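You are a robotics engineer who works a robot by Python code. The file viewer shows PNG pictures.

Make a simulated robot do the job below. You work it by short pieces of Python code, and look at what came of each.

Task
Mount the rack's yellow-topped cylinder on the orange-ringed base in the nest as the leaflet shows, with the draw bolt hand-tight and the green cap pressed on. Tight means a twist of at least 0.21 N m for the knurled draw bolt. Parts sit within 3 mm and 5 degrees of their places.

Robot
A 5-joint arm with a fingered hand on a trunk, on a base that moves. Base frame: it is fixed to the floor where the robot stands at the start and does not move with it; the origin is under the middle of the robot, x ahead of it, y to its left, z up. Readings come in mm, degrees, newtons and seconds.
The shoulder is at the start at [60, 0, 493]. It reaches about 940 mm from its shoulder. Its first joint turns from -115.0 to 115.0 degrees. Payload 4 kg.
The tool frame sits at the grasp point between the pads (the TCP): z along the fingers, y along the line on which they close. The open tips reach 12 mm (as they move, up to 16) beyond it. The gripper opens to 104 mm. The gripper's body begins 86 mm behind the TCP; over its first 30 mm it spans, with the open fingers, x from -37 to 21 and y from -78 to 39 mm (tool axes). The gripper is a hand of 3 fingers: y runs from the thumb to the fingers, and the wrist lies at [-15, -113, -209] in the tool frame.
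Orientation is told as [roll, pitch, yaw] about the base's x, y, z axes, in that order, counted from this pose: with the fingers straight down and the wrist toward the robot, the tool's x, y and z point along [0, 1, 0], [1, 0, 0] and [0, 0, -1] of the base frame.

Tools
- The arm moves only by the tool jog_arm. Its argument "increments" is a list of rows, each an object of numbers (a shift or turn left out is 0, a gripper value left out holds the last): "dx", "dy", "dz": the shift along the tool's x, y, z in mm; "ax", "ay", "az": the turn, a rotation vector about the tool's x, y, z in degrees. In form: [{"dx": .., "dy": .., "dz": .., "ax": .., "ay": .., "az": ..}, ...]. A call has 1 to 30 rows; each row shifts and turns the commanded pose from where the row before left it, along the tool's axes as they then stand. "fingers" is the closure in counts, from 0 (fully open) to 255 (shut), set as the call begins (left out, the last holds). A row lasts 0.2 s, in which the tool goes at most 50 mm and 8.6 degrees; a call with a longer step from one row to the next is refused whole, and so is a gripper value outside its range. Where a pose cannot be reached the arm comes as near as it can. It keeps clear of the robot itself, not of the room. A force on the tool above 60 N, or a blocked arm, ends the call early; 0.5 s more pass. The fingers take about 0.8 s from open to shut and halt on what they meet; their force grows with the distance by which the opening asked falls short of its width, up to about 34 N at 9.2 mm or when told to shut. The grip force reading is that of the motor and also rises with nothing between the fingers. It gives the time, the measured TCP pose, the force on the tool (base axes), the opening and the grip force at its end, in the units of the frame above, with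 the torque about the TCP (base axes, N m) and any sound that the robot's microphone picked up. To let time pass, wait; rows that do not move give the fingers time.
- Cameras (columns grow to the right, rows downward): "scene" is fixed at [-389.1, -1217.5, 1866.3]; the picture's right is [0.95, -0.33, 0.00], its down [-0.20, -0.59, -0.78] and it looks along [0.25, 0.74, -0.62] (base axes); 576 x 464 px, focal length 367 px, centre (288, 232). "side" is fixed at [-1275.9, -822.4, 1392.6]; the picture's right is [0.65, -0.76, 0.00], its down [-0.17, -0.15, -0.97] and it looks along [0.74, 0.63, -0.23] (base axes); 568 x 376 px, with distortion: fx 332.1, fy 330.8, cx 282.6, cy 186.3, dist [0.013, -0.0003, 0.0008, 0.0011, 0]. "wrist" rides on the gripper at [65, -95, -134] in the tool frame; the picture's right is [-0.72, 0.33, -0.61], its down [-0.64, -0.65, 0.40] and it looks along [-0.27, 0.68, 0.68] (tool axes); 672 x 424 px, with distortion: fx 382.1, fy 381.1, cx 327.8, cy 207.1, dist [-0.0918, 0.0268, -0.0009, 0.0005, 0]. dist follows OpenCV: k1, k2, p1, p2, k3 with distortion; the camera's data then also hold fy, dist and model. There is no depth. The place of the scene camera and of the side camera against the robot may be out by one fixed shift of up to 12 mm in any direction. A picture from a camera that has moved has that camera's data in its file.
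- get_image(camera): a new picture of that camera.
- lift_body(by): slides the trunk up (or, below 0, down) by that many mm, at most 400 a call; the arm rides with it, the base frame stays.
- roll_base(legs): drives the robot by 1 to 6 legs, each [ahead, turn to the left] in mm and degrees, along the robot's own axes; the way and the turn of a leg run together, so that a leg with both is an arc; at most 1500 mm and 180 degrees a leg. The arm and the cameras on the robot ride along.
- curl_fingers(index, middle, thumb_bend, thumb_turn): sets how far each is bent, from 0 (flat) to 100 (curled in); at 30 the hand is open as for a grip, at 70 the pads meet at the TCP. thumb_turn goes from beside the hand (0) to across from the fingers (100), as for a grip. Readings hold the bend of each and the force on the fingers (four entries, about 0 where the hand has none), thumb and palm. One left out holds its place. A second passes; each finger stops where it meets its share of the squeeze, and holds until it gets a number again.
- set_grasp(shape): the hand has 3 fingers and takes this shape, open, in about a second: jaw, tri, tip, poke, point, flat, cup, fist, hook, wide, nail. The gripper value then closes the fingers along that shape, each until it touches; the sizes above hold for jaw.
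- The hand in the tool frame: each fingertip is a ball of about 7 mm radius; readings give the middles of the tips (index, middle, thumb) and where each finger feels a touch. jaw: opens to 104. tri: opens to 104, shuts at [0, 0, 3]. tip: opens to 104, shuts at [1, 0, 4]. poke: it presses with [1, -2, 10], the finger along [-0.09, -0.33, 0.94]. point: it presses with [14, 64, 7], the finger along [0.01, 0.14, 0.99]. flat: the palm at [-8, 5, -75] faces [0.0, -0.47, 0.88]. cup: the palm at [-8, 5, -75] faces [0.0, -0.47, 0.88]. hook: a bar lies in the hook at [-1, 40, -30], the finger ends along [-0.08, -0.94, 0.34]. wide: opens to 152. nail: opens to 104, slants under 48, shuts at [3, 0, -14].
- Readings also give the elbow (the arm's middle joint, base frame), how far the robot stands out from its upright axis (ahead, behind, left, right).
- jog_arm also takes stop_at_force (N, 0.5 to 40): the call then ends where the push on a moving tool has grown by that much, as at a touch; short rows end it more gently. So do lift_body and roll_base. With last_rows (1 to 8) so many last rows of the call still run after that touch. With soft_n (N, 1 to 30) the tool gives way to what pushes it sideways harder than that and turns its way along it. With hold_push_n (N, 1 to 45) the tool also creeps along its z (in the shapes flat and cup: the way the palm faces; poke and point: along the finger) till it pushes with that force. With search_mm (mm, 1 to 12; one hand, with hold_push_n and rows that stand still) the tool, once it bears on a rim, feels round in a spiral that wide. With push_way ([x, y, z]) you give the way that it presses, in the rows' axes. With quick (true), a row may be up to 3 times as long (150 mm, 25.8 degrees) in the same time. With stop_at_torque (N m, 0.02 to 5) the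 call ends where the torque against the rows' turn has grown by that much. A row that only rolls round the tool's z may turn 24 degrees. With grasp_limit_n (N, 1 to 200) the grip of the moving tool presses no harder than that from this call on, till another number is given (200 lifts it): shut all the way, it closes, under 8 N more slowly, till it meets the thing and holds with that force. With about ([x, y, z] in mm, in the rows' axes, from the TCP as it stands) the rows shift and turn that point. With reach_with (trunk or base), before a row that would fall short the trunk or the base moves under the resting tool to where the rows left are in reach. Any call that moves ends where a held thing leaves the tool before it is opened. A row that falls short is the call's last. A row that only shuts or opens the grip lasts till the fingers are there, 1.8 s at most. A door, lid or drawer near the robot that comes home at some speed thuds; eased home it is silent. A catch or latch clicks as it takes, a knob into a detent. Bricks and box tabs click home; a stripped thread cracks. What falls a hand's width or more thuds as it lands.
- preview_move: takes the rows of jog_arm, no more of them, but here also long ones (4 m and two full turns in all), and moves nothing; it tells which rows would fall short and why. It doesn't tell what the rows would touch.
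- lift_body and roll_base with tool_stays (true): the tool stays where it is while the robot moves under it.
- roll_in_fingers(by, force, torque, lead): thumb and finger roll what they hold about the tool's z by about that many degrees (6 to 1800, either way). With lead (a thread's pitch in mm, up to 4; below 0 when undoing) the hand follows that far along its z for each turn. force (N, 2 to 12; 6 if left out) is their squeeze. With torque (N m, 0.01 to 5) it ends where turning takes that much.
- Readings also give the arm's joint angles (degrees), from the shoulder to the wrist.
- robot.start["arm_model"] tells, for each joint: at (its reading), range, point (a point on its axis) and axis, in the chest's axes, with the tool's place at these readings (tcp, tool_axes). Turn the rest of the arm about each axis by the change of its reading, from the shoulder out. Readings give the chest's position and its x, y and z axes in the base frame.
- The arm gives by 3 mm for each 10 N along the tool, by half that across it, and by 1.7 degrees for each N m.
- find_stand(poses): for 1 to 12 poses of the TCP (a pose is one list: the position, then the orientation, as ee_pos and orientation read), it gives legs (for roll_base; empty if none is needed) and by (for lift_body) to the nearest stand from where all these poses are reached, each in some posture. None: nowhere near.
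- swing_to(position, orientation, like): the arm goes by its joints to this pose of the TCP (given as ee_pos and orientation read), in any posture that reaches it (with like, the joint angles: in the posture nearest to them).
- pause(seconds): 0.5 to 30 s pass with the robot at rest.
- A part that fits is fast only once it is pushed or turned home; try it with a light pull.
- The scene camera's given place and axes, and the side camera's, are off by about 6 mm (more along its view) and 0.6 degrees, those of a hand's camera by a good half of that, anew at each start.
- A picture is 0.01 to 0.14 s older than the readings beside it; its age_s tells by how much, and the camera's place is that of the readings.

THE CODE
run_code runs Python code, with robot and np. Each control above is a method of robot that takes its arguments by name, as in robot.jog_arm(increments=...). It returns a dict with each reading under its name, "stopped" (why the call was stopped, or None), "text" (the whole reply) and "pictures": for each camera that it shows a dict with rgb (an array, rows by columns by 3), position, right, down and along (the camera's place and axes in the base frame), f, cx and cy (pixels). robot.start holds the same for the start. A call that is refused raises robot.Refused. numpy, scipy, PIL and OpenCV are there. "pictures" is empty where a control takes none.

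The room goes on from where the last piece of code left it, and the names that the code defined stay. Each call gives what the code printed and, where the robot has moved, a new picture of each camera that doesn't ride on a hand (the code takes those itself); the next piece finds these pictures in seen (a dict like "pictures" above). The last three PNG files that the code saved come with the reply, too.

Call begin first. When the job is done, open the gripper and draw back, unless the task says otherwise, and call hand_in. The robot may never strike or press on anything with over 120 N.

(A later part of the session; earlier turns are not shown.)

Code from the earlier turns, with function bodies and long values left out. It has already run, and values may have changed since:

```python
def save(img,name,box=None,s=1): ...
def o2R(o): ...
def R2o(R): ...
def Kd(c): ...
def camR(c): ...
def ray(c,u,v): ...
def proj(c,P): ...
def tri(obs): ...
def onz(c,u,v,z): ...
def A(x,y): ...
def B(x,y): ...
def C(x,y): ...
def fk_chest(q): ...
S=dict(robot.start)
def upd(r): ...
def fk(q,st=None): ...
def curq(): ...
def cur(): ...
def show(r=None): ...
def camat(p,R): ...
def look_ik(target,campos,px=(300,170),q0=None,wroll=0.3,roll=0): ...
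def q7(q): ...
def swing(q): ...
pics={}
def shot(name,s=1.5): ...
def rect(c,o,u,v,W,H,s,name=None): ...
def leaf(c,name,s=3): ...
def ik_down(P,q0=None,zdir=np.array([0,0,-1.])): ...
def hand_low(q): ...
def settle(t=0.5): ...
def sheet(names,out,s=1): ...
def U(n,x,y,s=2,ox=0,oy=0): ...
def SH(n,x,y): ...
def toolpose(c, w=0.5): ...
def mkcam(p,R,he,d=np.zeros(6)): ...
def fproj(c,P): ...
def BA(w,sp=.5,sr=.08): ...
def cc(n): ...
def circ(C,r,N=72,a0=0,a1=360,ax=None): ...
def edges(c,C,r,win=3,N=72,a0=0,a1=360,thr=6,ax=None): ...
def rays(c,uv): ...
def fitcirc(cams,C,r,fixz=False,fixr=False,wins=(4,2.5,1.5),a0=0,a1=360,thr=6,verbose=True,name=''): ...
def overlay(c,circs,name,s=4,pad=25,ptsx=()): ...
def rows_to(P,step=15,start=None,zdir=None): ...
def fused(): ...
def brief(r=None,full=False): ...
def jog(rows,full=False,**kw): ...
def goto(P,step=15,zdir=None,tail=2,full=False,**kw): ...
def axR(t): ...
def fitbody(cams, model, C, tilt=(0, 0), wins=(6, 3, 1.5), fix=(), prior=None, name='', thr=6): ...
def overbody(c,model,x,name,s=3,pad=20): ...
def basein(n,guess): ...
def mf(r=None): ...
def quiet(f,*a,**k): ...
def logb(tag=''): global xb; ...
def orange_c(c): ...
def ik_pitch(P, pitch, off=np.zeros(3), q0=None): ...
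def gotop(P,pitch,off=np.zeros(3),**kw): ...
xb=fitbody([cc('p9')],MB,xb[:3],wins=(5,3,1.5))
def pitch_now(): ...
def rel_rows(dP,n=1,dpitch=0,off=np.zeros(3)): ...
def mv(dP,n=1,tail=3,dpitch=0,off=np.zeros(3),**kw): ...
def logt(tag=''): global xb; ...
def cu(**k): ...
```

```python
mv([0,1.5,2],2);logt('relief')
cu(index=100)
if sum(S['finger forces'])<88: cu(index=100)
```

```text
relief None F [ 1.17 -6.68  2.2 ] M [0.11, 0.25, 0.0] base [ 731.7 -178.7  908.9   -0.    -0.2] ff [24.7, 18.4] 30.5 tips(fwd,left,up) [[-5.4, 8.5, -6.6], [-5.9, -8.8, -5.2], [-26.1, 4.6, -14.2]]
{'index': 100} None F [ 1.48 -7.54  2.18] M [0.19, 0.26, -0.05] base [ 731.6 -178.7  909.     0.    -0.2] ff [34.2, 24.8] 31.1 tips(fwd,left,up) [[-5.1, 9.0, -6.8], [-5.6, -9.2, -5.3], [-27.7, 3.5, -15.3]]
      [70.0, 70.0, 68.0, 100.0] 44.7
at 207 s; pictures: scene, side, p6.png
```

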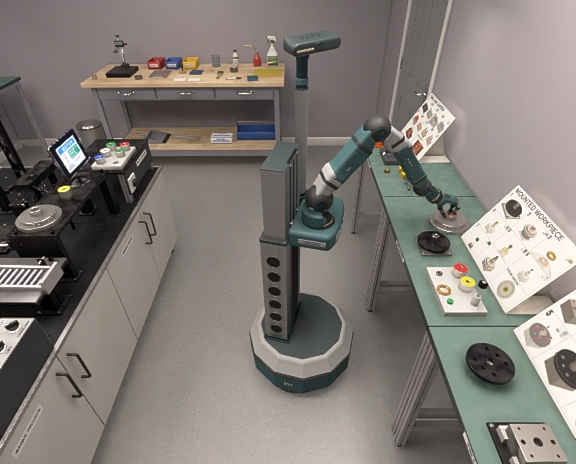

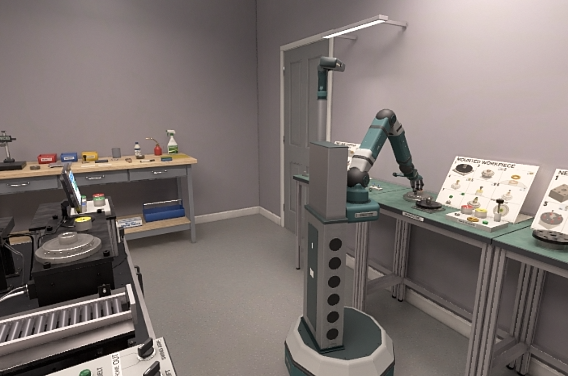

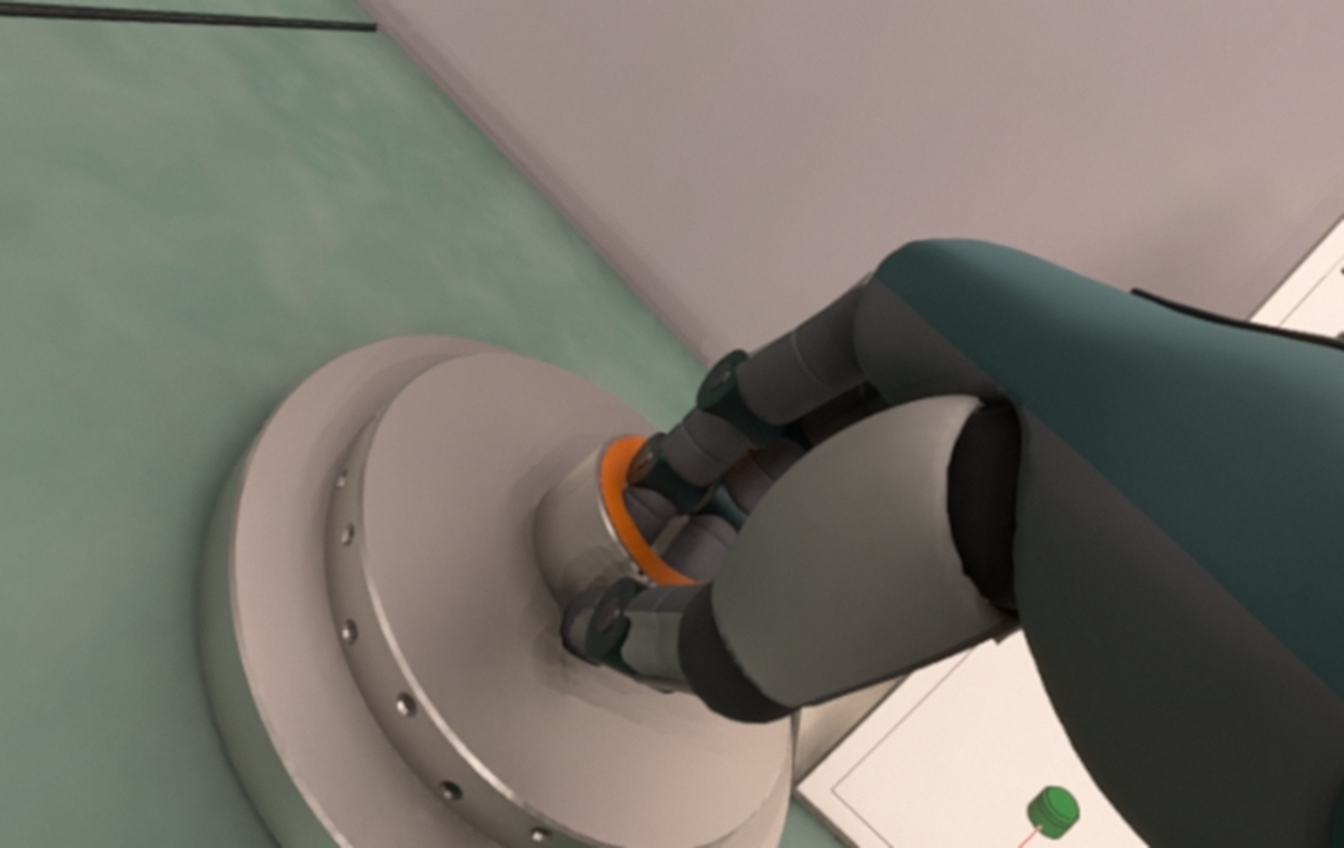

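```python
mv([.5,-3,1],2);logt('relief')
for i in range(7):
    f=mf();mv([np.clip(f[0]*.2,-1,1),np.clip(f[1]*.2,-1,1),2],2);logt(i)
```

```text
relief None F [ 0.61 -2.67  0.52] M [0.24, 0.28, -0.05] base [ 730.8 -178.7  908.9    0.1   -0.2] ff [32.7, 27.1] 31.5 tips(fwd,left,up) [[-5.4, 8.5, -6.8], [-5.3, -8.8, -5.2], [-27.1, 3.3, -15.5]]
0 None F [-0.9   0.62 -3.55] M [0.27, 0.25, -0.03] base [ 731.2 -178.9  909.6    0.2   -0.3] ff [30.7, 26.7] 32.7 tips(fwd,left,up) [[-4.9, 8.4, -6.4], [-4.8, -8.9, -4.8], [-26.6, 3.1, -15.1]]
1 None F [-0.42 -0.24 -9.94] M [0.2, 0.26, 0.01] base [ 731.2 -178.8  909.7    0.1   -0.4] ff [30.0, 24.9] 28.4 tips(fwd,left,up) [[-4.4, 8.3, -6.2], [-4.3, -9.0, -4.6], [-26.1, 3.2, -15.7]]
2 None F [ -1.19  -1.16 -13.05] M [0.17, 0.22, 0.0] base [ 731.  -178.6  909.3   -0.3   -0.4] ff [28.1, 23.9] 25.2 tips(fwd,left,up) [[-4.7, 8.8, -6.8], [-4.7, -9.5, -4.8], [-25.8, 3.2, -15.2]]
3 None F [  0.39   0.48 -16.35] M [0.13, 0.18, 0.04] base [ 730.  -178.3  909.3   -0.8   -0.8] ff [24.3, 21.7] 23.9 tips(fwd,left,up) [[-3.5, 8.7, -6.4], [-3.5, -9.6, -4.5], [-26.8, 3.1, -14.1]]
4 None F [  0.09   0.34 -17.32] M [0.13, 0.19, 0.0] base [ 728.9 -180.1  910.3   -0.6    0.1] ff [23.3, 20.4] 23.5 tips(fwd,left,up) [[-4.1, 8.9, -4.7], [-4.3, -9.2, -2.6], [-26.8, 4.6, -13.8]]
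5 None F [ -0.13   0.1  -17.42] M [0.14, 0.21, 0.01] base [ 729.3 -179.8  912.1   -1.5    0.7] ff [22.7, 20.0] 23.5 tips(fwd,left,up) [[-4.0, 8.8, -4.3], [-4.2, -9.2, -2.5], [-26.6, 4.7, -13.7]]
6 None F [ -0.03   0.06 -17.79] M [0.11, 0.23, -0.03] base [ 727.8 -179.2  918.7   -1.2    1.5] ff [22.5, 19.4] 23.3 tips(fwd,left,up) [[-4.4, 8.6, -4.2], [-3.9, -9.1, -1.5], [-26.3, 5.0, -14.3]]
at 216 s; pictures: scene, side, p6.png
```

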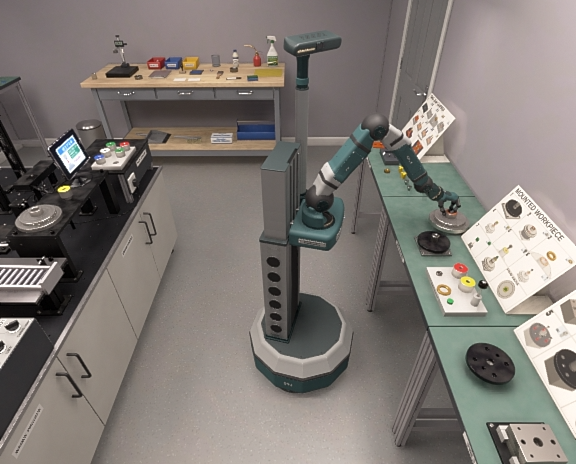

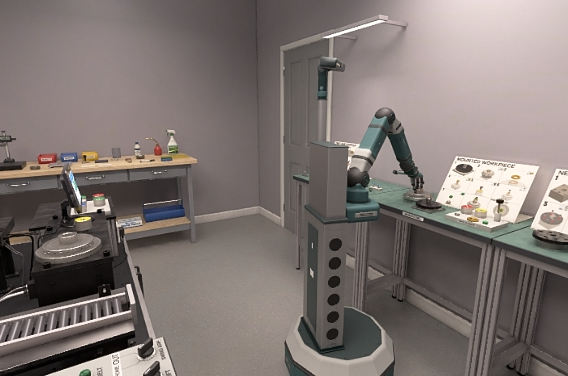

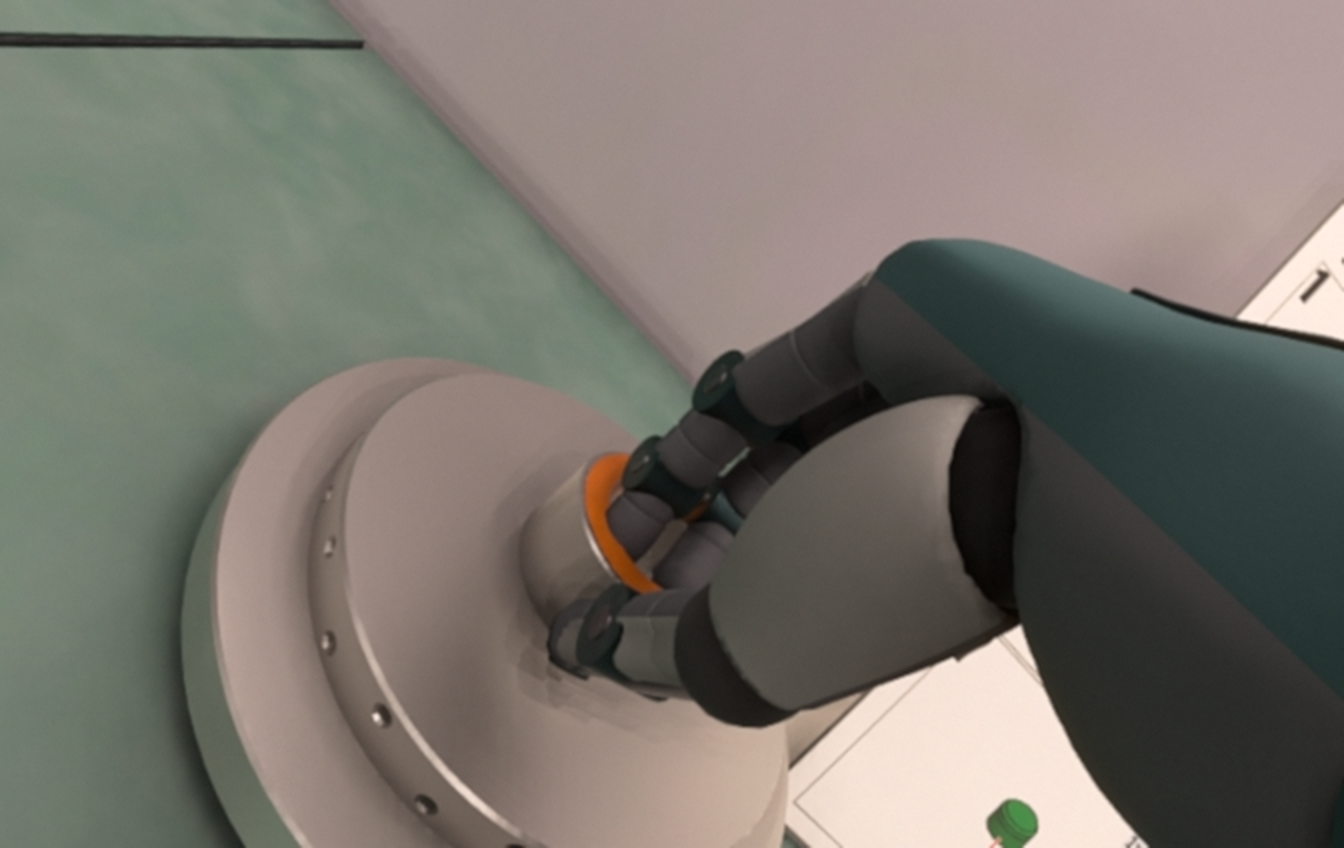

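```python
for i in range(8):
    mv([0,0,-3],3);logt(i)
    if mf()[2]>-3: break
cu(index=66,middle=66,thumb_bend=62)
print(S['fingertips'],pitch_now())
```

```text
0 None F [ -0.12  -0.09 -17.77] M [0.08, 0.22, -0.01] base [ 728.  -178.5  915.7   -1.9    1.2] ff [22.3, 19.5] 23.2 tips(fwd,left,up) [[-5.1, 8.7, -4.5], [-4.6, -9.1, -2.0], [-27.1, 5.1, -14.5]]
1 None F [ -0.16  -0.13 -17.82] M [0.07, 0.21, -0.06] base [ 727.7 -180.   913.1   -1.9    1.1] ff [22.2, 19.5] 23.1 tips(fwd,left,up) [[-5.1, 8.7, -4.5], [-4.6, -9.1, -1.9], [-27.1, 5.1, -14.4]]
2 None F [  0.03  -0.16 -17.26] M [0.13, 0.2, -0.01] base [ 726.9 -179.3  911.1   -1.3    0.1] ff [23.1, 19.4] 22.9 tips(fwd,left,up) [[-4.5, 8.7, -4.4], [-3.9, -9.0, -1.6], [-26.6, 5.0, -13.9]]
3 None F [ -1.34  -0.92 -12.9 ] M [0.12, 0.16, -0.04] base [ 726.8 -178.7  910.5   -1.5   -1.1] ff [23.4, 18.7] 23.9 tips(fwd,left,up) [[-2.8, 8.4, -6.0], [-3.2, -8.9, -2.9], [-25.3, 4.8, -14.3]]
4 None F [ 2.18 -1.09 -6.78] M [0.1, 0.19, 0.04] base [ 726.5 -178.7  910.3   -1.1   -0.9] ff [24.5, 20.6] 23.6 tips(fwd,left,up) [[-3.2, 8.5, -5.8], [-3.2, -9.2, -3.2], [-25.7, 4.9, -14.2]]
5 None F [3.36 0.42 1.29] M [0.08, 0.19, 0.06] base [ 725.5 -179.6  910.2   -0.9   -1. ] ff [25.3, 23.0] 24.4 tips(fwd,left,up) [[-3.7, 8.6, -5.8], [-4.0, -9.4, -1.2], [-26.2, 4.9, -14.3]]
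{'index': 66, 'middle': 66, 'thumb_bend': 62} None F [ 0.55 -2.15 11.75] M [0.09, 0.57, 0.15] base [ 726.4 -178.6  910.1   -1.3   -0.9] ff [0.3, 0.0] 17.7 tips(fwd,left,up) [[8.7, 6.0, 0.4], [7.9, -8.7, 3.4], [-40.1, 1.2, -16.1]]
      [63.0, 63.0, 35.0, 99.0] 9.1
[[5.9, 19.0, 2.4], [-8.8, 19.1, -1.0], [0.8, -32.3, 5.7]] 16.000000000000004
at 226 s; pictures: scene, side, p6.png
```

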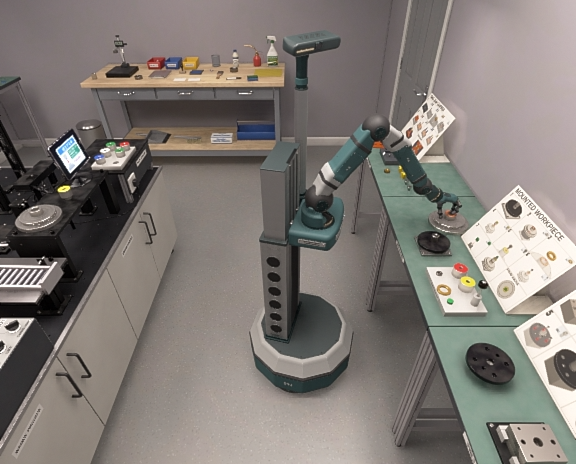

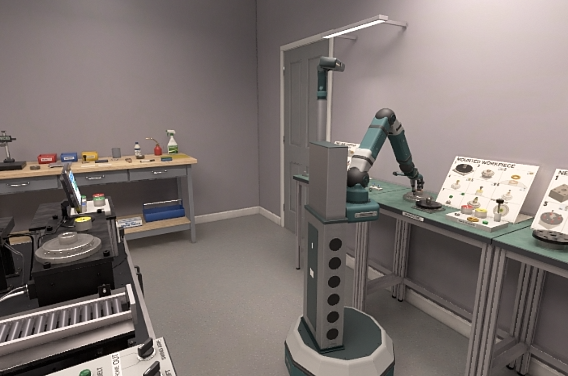

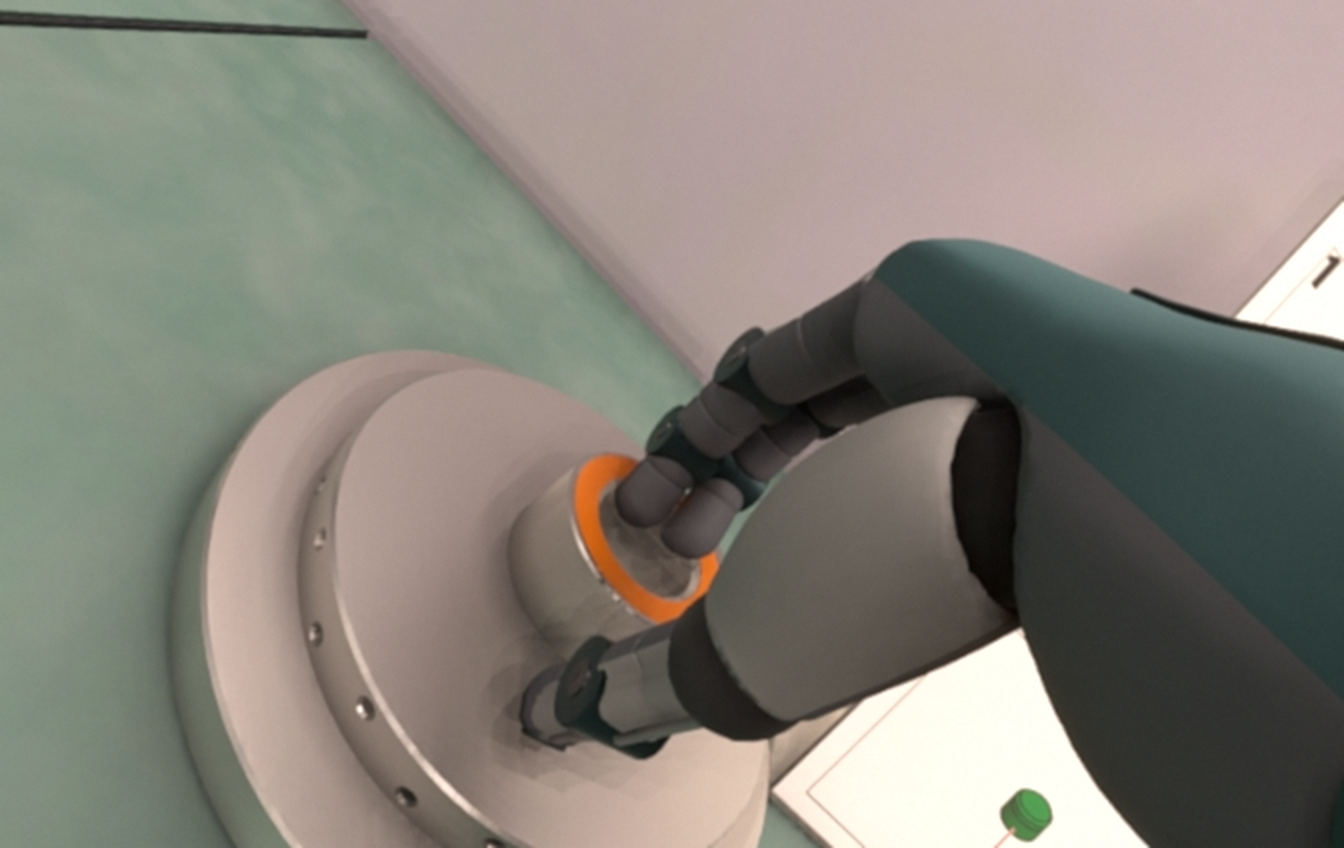

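```python
mv([0,0,40],6);logt('up')
gotop([xb[0],xb[1],945],0,step=10)
upd(robot.set_grasp(shape='tri'));jog([{}]*5,fingers=100,full=True)
for b in (40,46,52,58,64):
    upd(robot.curl_fingers(index=b,middle=b,thumb_bend=b));settle(.5);print(b,S['bend'],S['fingertips'])
upd(robot.set_grasp(shape='tri'));jog([{}]*5,fingers=60,full=True)
logt('above')
```

```text
up None F [-0.01 -0.11 -0.01] M [-0.02, -0.01, 0.01] base [ 728.8 -178.7  908.4    0.    -0.2] ff [0.0, 0.1] 0.0 tips(fwd,left,up) [[1.9, 6.8, 26.6], [2.4, -10.4, 26.7], [-44.3, 8.0, 11.3]]
stop None p [727.3, -179.0, 945.5] o [0.0, 0.1, -10.2] F [-0.7, 0.1, -0.7] M [0.01, 0.0, -0.01] gap 34.3 gf 0.0
    ['mean force: [-0.34, -0.07, 0.22]', "joints allow a turn about the tool's z of: [0.0, 0.0]"]
stop None p [727.3, -178.9, 945.4] o [0.0, 0.0, -10.2] F [0.7, -0.2, 0.8] M [0.02, 0.02, 0.01] gap 61.3 gf 0.1
    ['mean force: [0.16, 0.04, -0.02]', "joints allow a turn about the tool's z of: [0.0, 0.0]"]
    tips [[7.9, 37.6, 4.6], [-8.6, 39.4, 4.1], [-0.1, -39.1, 3.6]] ff [0.0, 0.0, 0.0, 0.0, 0.0, 0.0]
40 [40.0, 40.0, 40.0, 99.0] [[5.9, 46.2, 4.1], [-10.6, 46.3, 4.4], [-1.2, -47.1, 2.9]]
46 [46.0, 46.0, 45.0, 99.0] [[5.8, 38.5, 3.9], [-11.5, 38.3, 4.1], [0.1, -39.8, 3.2]]
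52 [52.0, 52.0, 50.0, 100.0] [[5.9, 31.0, 3.5], [-11.5, 30.8, 3.4], [1.4, -31.0, 3.5]]
58 [57.0, 57.0, 54.0, 100.0] [[6.5, 24.0, 4.5], [-10.7, 24.5, 4.5], [1.8, -26.2, 2.4]]
64 [64.0, 64.0, 63.0, 100.0] [[5.7, 15.4, 3.4], [-11.1, 14.8, 4.1], [2.6, -16.8, 3.3]]
stop None p [727.3, -178.9, 945.4] o [0.0, 0.0, -10.2] F [0.1, 0.3, 0.1] M [0.01, 0.01, 0.0] gap 80.0 gf 0.0
    ['mean force: [-0.1, -0.09, -0.17]', "joints allow a turn about the tool's z of: [0.0, 0.0]"]
    tips [[8.4, 47.2, 4.0], [-8.9, 47.7, 4.6], [-0.2, -47.8, 3.3]] ff [0.0, 0.0, 0.0, 0.0, 0.0, 0.0]
above None F [-0.1  -0.09 -0.17] M [0.01, 0.01, 0.0] base [ 729.  -178.9  909.     0.    -0. ] ff [0.0, 0.0] 0.0 tips(fwd,left,up) [[46.0, 8.0, 32.9], [46.4, -9.3, 32.3], [-49.0, -0.4, 33.6]]
at 242 s; pictures: scene, side, p6.png
```

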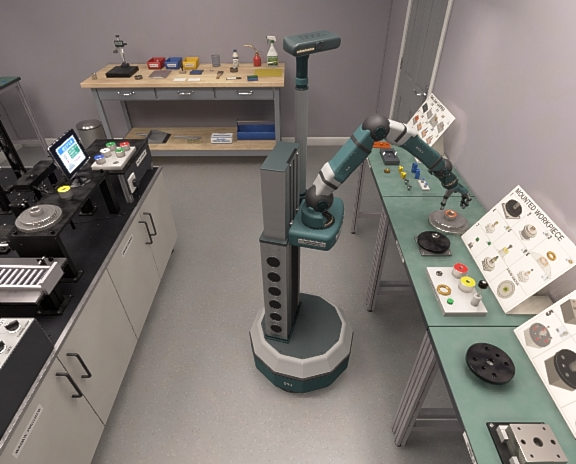

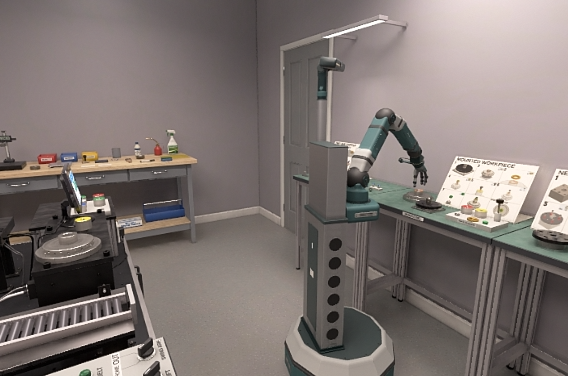

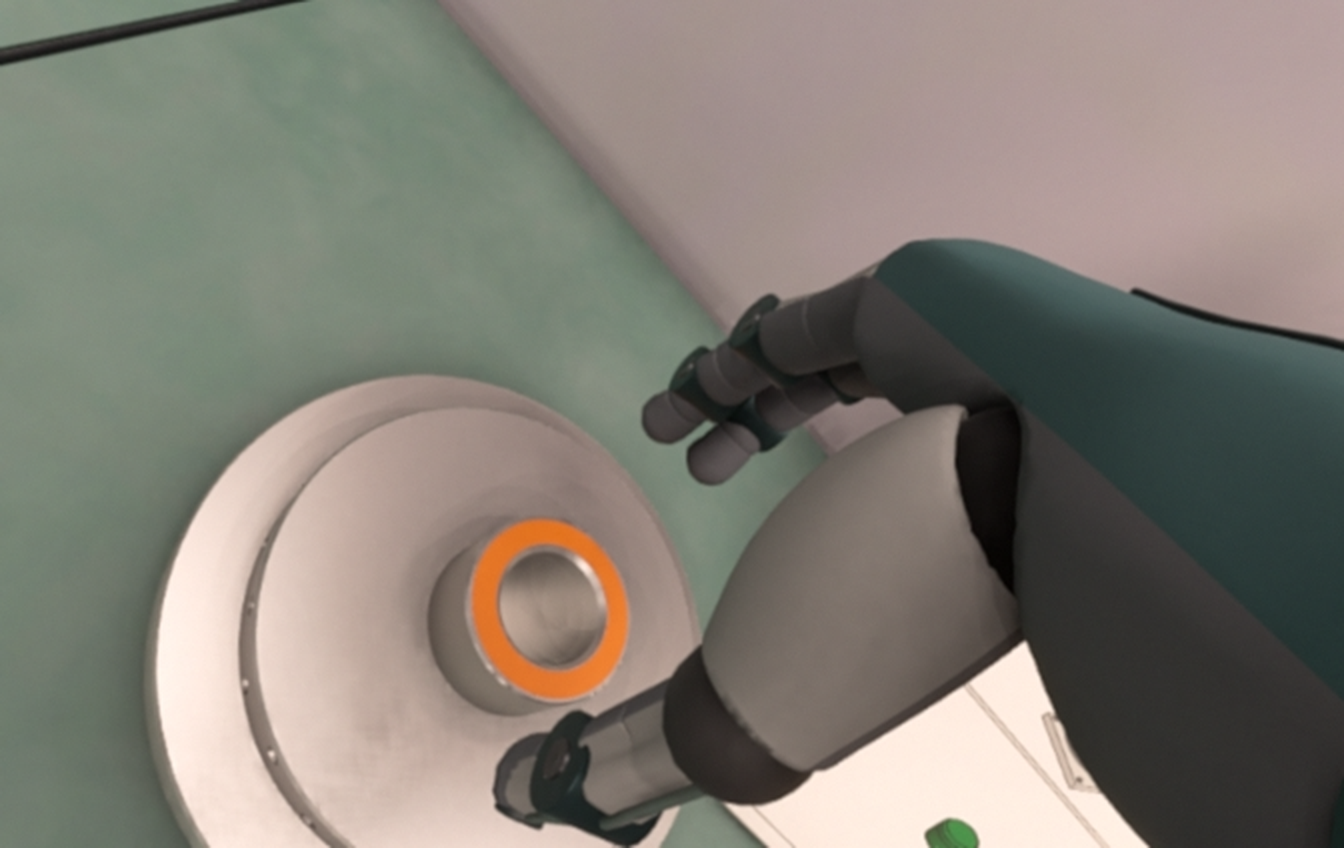

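```python
upd(robot.set_grasp(shape='jaw'));jog([{}]*3,fingers=70)
gotop([xb[0],xb[1],920],0,off=[0.6,0,0],step=8);logt('above')
def centre(off=(0.6,0),dz=0):
    c=pics['p6'];p,R=toolpose(c);d=xb[:3]-(p+R@np.array([off[0],off[1],0]));d[2]=dz;return d
mv(centre(dz=-12),4);logb('mid')
mv(centre(dz=-0)+[0,0,xb[2]-toolpose(pics['p6'])[0][2]-11.0],4);logb('low')
```

```text
stop None p [727.3, -178.9, 945.4] o [0.0, 0.0, -10.2] F [-0.1, -0.5, -0.1] M [0.0, -0.01, -0.03] gap 75.6 gf 0.0
    ['mean force: [0.07, -0.28, -0.01]', "joints allow a turn about the tool's z of: [0.0, 0.0]"]
stop None p [727.5, -179.7, 921.2] o [-0.1, 0.0, -10.2] F [0.1, -0.3, -0.3] M [0.03, -0.03, 0.0] gap 76.5 gf 0.1
    ['mean force: [-0.05, -0.21, -0.17]', "joints allow a turn about the tool's z of: [0.0, 0.0]"]
above None F [-0.05 -0.21 -0.17] M [0.03, -0.03, 0.0] base [ 728.4 -179.   909.9    0.1   -0. ] ff [0.1, 0.1] 0.0 tips(fwd,left,up) [[44.8, 4.6, 7.3], [43.8, -11.5, 7.6], [-46.3, -1.4, 8.2]]
mid [-0.08 -0.01 -0.09] [729.4, -178.5, 907.5] intool [-0.583 -0.287 -0.643] base [ 728.816 -179.756  908.239   -0.063   -0.08 ] [0.1, 0.1, 0.1, 0.0, 0.0, 0.0] 76.5
low [-0.08  0.03 -0.11] [728.4, -180.7, 898.1] intool [  0.746  -0.323 -11.26 ] base [ 728.791 -179.66   909.139   -0.038   -0.082] [0.0, 0.0, 0.0, 0.0, 0.0, 0.0] 76.5
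at 249 s; pictures: scene, side, p6.png
```

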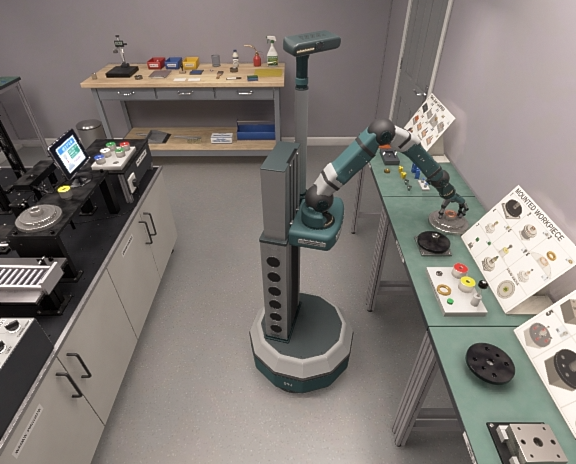

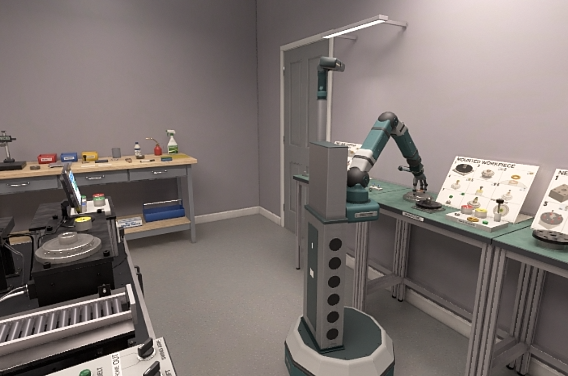

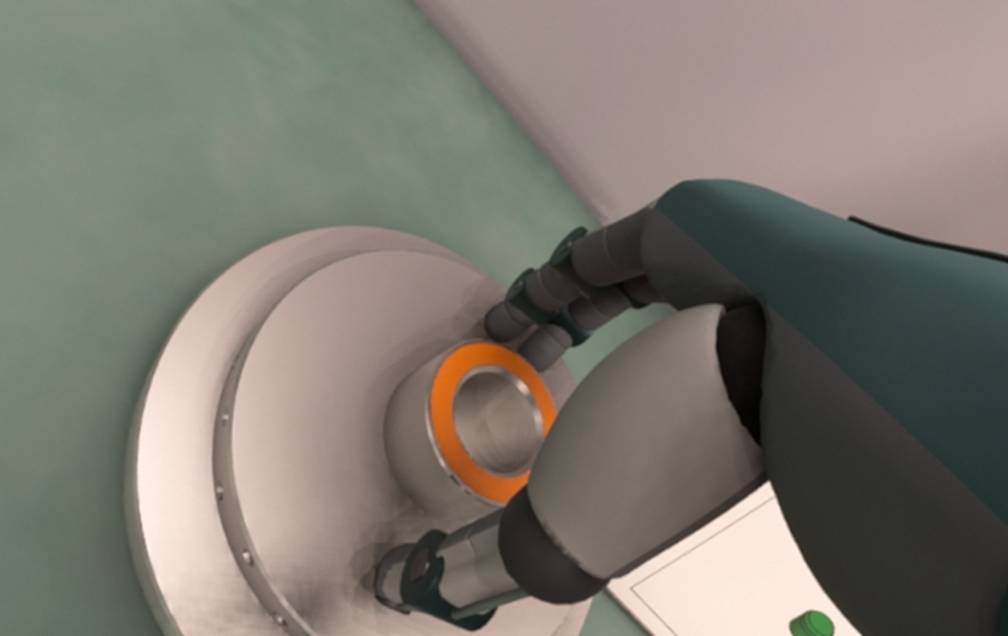

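```python
def cb(**k):
    upd(robot.curl_fingers(**k));settle(.5);it=logb(str(k));print('     ',S['bend'],S['fingertips']);return it
mv([0,0,0],1,tail=2,fingers=112)
mv([0,0,0],1,tail=6,fingers=255);logb('shut');print(S['fingertips'])
cb(index=100,middle=100,thumb_bend=100)
cb(index=100)
```

```text
shut [ 0.27  0.24 -0.05] [728.2, -181.1, 897.8] intool [  1.217  -0.201 -11.693] base [ 728.77  -179.654  909.301   -0.029    0.016] [21.3, 11.0, 0.0, 0.1, 32.9, 0.0] 36.3
[[7.1, 28.1, 3.8], [-11.4, 27.0, 3.7], [0.6, -28.8, 3.0]]
{'index': 100, 'middle': 100, 'thumb_bend': 100} [ 1.59 -0.73  6.97] [730.1, -182.2, 901.4] intool [ 2.049 -1.89  -7.505] base [ 728.722 -179.514  909.111   -0.092   -0.117] [6.5, 11.8, 0.1, 0.0, 12.1, 0.0] 43.7
      [51.0, 53.0, 34.0, 100.0] [[8.3, 27.0, 6.2], [-12.0, 25.4, 9.0], [-0.2, -31.7, 6.8]]
{'index': 100} [ 2.45 -0.39  6.42] [730.3, -182.2, 901.3] intool [ 1.934 -1.982 -7.568] base [ 728.782 -179.575  909.116   -0.016    0.019] [7.0, 12.6, 0.0, 0.0, 11.9, 0.0] 43.6
      [52.0, 53.0, 32.0, 100.0] [[6.7, 26.2, 6.6], [-12.0, 25.4, 9.0], [-0.2, -31.0, 7.7]]
at 255 s; pictures: scene, side, p6.png
```

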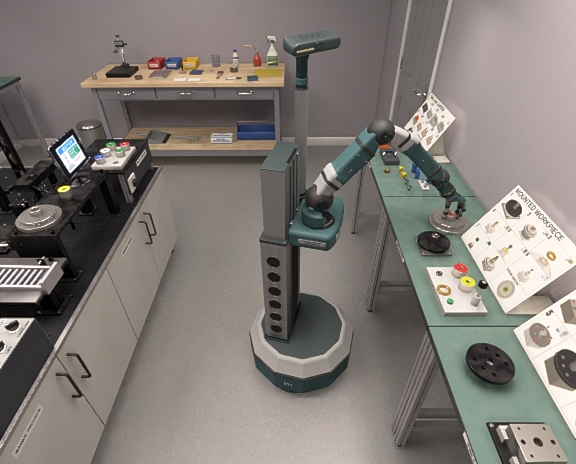

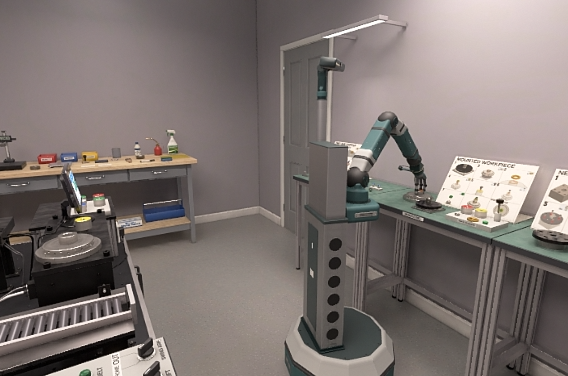

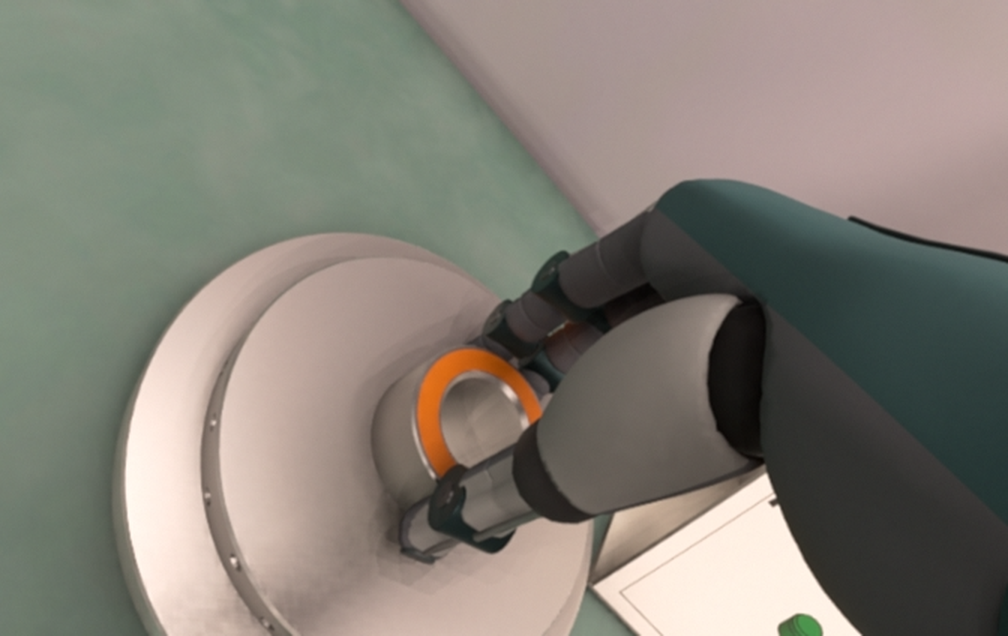

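```python
def touch():
    return [l for l in S['text'].split('\n') if l.startswith('touch')]
for i in range(6):
    mv([0,0,2],2);it=logb(i);print('    ',S['bend'],S['fingertips'],touch())
    if abs(it[0]-1)>3.5: break
```

```text
0 [ 2.57 -1.27  2.82] [730.0, -182.1, 901.5] intool [ 1.861 -1.715 -7.326] base [ 728.79  -179.576  909.1      0.025    0.024] [7.4, 11.2, 0.0, 0.1, 11.5, 0.0] 43.6
     [52.0, 53.0, 32.0, 100.0] [[7.7, 28.0, 6.6], [-12.0, 25.4, 9.0], [-1.8, -28.9, 6.4]] ['touch: [[5.8, 22.0, 6.9], [-8.3, 22.0, 11.3], [0.5, -26.6, 0.0]]']
1 [ 3.2  -1.91 -0.08] [729.1, -181.9, 901.3] intool [ 1.777 -1.405 -7.019] base [ 728.54  -179.936  909.183    0.009    0.089] [7.6, 9.8, 0.0, 0.0, 11.3, 0.0] 43.6
     [52.0, 53.0, 32.0, 100.0] [[7.7, 28.0, 6.6], [-12.4, 24.9, 10.2], [-1.8, -28.9, 6.4]] ['touch: [[6.0, 22.9, 6.8], [-8.3, 21.4, 9.9], [0.5, -25.2, 0.1]]']
2 [ 4.3  -0.64 -2.28] [728.8, -182.0, 901.5] intool [ 1.949 -1.202 -6.862] base [ 728.46  -179.879  909.202    0.052    0.001] [8.3, 8.7, 0.0, 0.0, 11.1, 0.0] 43.6
     [51.0, 52.0, 32.0, 100.0] [[7.7, 28.0, 6.6], [-11.9, 25.6, 9.9], [-1.8, -28.9, 6.4]] ['touch: [[6.4, 23.5, 7.1], [-8.3, 21.8, 10.4], [0.1, -25.9, 0.7]]']
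3 [ 3.55 -0.9  -5.55] [728.5, -181.0, 904.1] intool [ 2.093 -1.14  -6.157] base [ 728.549 -179.594  909.708   -0.055    0.088] [7.9, 7.7, 0.0, 0.1, 11.2, 0.1] 43.6
     [51.0, 52.0, 32.0, 100.0] [[7.7, 28.0, 6.6], [-11.9, 25.6, 9.9], [-1.8, -28.9, 6.4]] ['touch: [[5.5, 24.0, 6.9], [-9.1, 21.9, 9.9], [-0.2, -25.2, -0.1]]']
4 [ 5.34 -2.96 -6.94] [730.0, -182.1, 903.9] intool [ 1.924 -0.764 -5.351] base [ 729.39  -179.922  909.321   -0.072   -0.061] [8.7, 8.5, 0.1, 0.0, 10.3, 0.0] 43.4
     [51.0, 52.0, 32.0, 100.0] [[6.5, 28.8, 6.8], [-11.9, 25.6, 9.9], [-1.2, -29.0, 6.9]] ['touch: [[5.7, 24.4, 7.6], [-8.6, 22.7, 10.7], [-1.2, -24.2, 1.0]]']
5 [ 3.43 -1.88 -7.7 ] [726.9, -182.6, 906.6] intool [ 2.426 -0.78  -2.564] base [ 726.932 -180.018  909.054   -0.024   -0.006] [8.1, 7.1, 0.1, 0.0, 11.9, 0.1] 43.7
     [51.0, 50.0, 20.0, 100.0] [[6.5, 28.8, 6.8], [-11.6, 25.0, 13.0], [-4.0, -28.6, 6.2]] ['touch: [[6.0, 23.4, 7.3], [-9.8, 22.0, 13.5], [-1.3, -24.2, -0.7]]']
at 262 s; pictures: scene, side, p6.png
```

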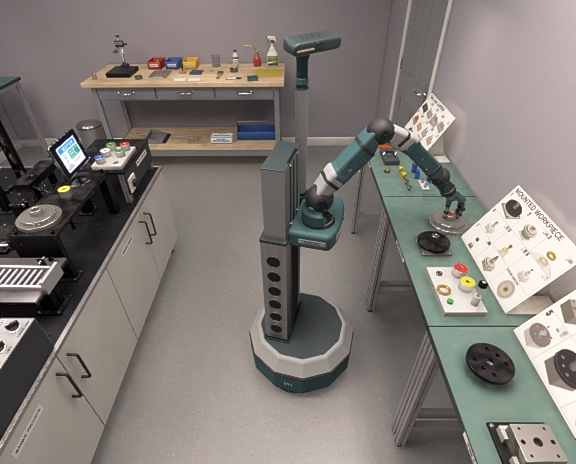

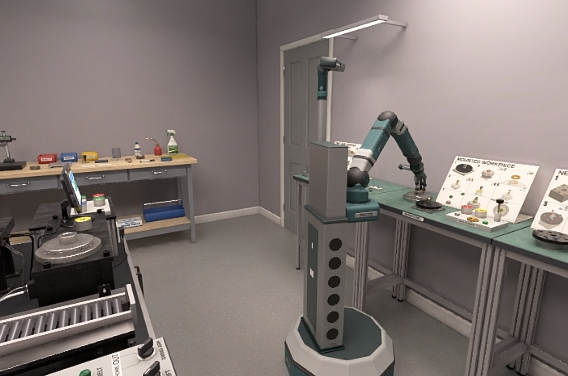

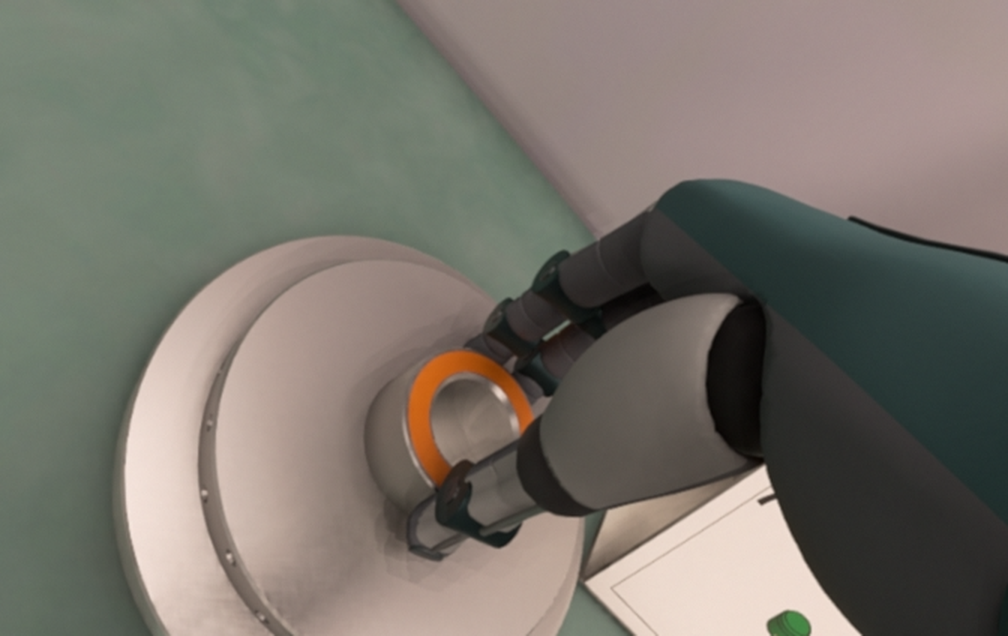

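```python
mv([0,0,-3],2)
mv([0,0,0],1,tail=4,fingers=70);logb('open')
mv([0,0,40],6)
upd(robot.set_grasp(shape='tri'));jog([{}]*8,fingers=198,full=True)
mid=np.array([0,18.8,4.2])
gotop([xb[0],xb[1],930],12,mid,step=8,tail=3);logt('above')
def tipmid():
    p,R=toolpose(pics['p6']);return p+R@mid
d=xb[:3]-tipmid();d[2]+=8;mv(d,4);logt('mouth')
d=xb[:3]-tipmid();d[2]+=0;mv(d,4);logt('in')
```

```text
open [ 0.58 -0.62 -0.19] [728.0, -179.8, 906.4] intool [ 0.859  0.238 -2.893] base [ 728.42  -179.635  909.373   -0.061   -0.057] [0.0, 0.1, 0.1, 0.0, 0.1, 0.0] 75.7
stop None p [728.1, -180.6, 948.2] o [-0.1, 0.0, -10.3] F [-0.1, 0.1, -0.3] M [0.02, -0.01, -0.02] gap 24.2 gf 0.0
    ['mean force: [0.04, 0.04, -0.01]', "joints allow a turn about the tool's z of: [0.0, 0.0]"]
    tips [[9.2, 19.5, 4.3], [-9.1, 17.4, 3.3], [-0.3, -20.5, 2.3]] ff [0.0, 0.1, 0.0, 0.0, 0.1, 0.0]
stop None p [710.7, -175.3, 930.2] o [0.0, -11.9, -10.3] F [-0.1, 0.6, 0.3] M [-0.04, -0.01, 0.03] gap 24.3 gf 0.1
    ['mean force: [-0.49, -0.07, 0.29]', "joints allow a turn about the tool's z of: [0.0, 0.0]"]
above None F [-0.49 -0.07  0.29] M [-0.04, -0.01, 0.03] base [ 727.5 -179.3  909.4    0.    -0.4] ff [0.1, 0.0] 0.0 tips(fwd,left,up) [[2.7, 10.4, 20.3], [0.5, -7.9, 20.8], [-36.9, 0.9, 14.2]]
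mouth None F [-0.04 -0.34 -0.15] M [0.0, 0.0, -0.01] base [ 727.3 -179.   908.7   -0.2   -0.4] ff [0.0, 0.0] 0.1 tips(fwd,left,up) [[0.7, 8.8, 7.7], [-1.5, -9.5, 8.3], [-38.9, -0.7, 1.7]]
in None F [ 0.31 -0.32  0.66] M [0.06, 0.0, 0.03] base [ 728.1 -179.9  909.2    0.    -0. ] ff [0.2, 0.6] 0.1 tips(fwd,left,up) [[-0.8, 8.1, -0.1], [-1.1, -10.1, -0.2], [-39.8, -0.8, -6.7]]
at 276 s; pictures: scene, side, p6.png
```

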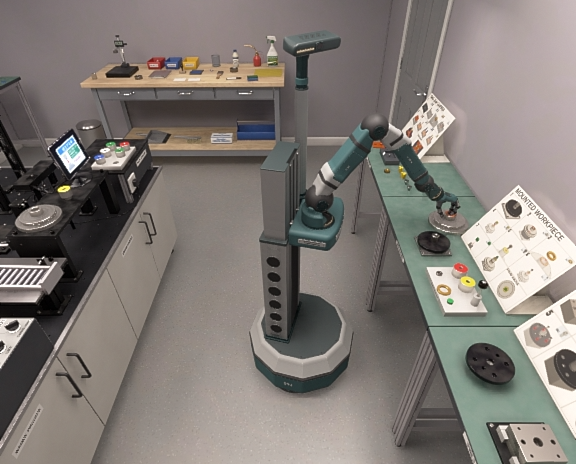

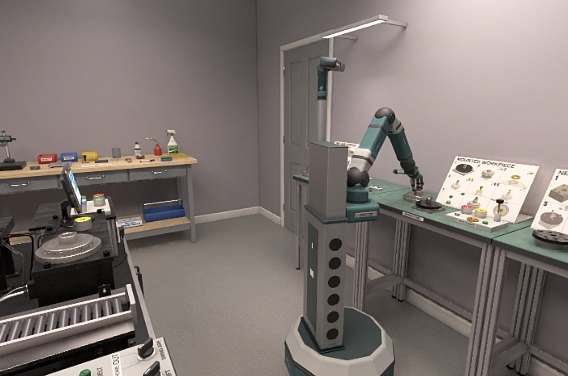

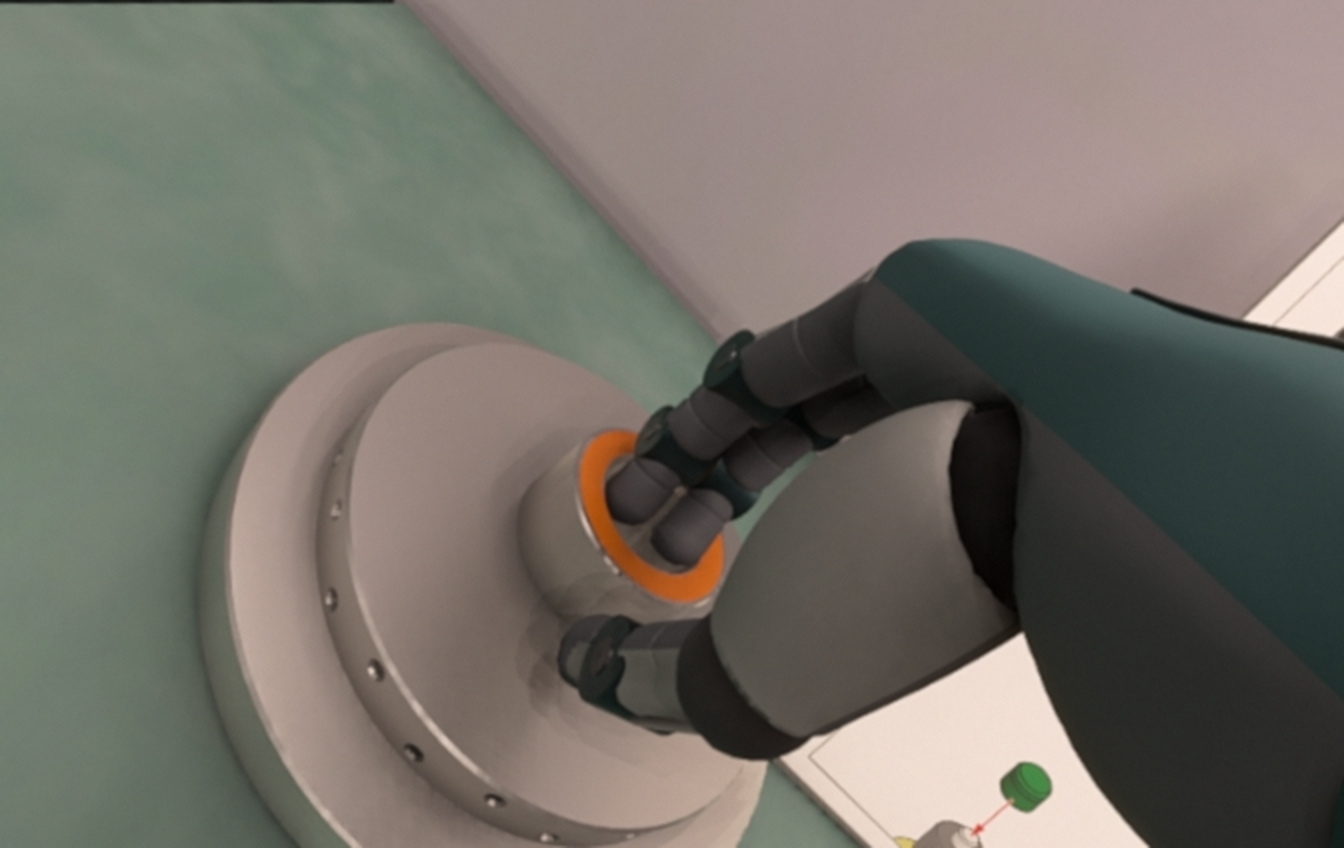

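```python
mv([.5,1,-8],4);logt('deep')
mv([0,0,-1],1,tail=4,fingers=218);logt('218')
mv([0,.5,-2],1,tail=5,fingers=255);logt('255')
cu(index=100,middle=100,thumb_bend=100)
```

```text
deep None F [-1.06 -0.41  4.06] M [-0.01, -0.1, -0.02] base [ 727.6 -179.5  909.     0.1    0.1] ff [2.7, 3.6] 0.1 tips(fwd,left,up) [[-1.0, 7.1, -7.2], [-2.1, -7.7, -6.8], [-39.7, -0.5, -13.0]]
218 None F [ 1.55 -0.51  4.52] M [-0.04, -0.07, -0.02] base [ 727.3 -178.3  909.9    0.1   -0.1] ff [6.8, 7.0] 2.7 tips(fwd,left,up) [[-5.7, 7.7, -8.3], [-3.8, -7.6, -7.6], [-28.8, 1.4, -10.7]]
255 None F [1.86 2.24 5.99] M [0.13, -0.4, -0.06] base [ 728.2 -179.2  908.5    0.1   -0.1] ff [72.9, 73.9] 30.8 tips(fwd,left,up) [[-5.4, 8.1, -8.3], [-6.6, -9.0, -8.2], [-27.0, 3.3, -9.9]]
{'index': 100, 'middle': 100, 'thumb_bend': 100} None F [ 6.67 -1.12  5.36] M [0.05, 0.13, -0.07] base [ 727.4 -178.7  909.7    0.1    0.1] ff [15.1, 11.7] 18.4 tips(fwd,left,up) [[-7.0, 7.3, -9.6], [-8.4, -5.4, -6.9], [-27.3, 2.4, -14.5]]
      [69.0, 70.0, 69.0, 100.0] 22.4
at 282 s; pictures: scene, side, p6.png
```

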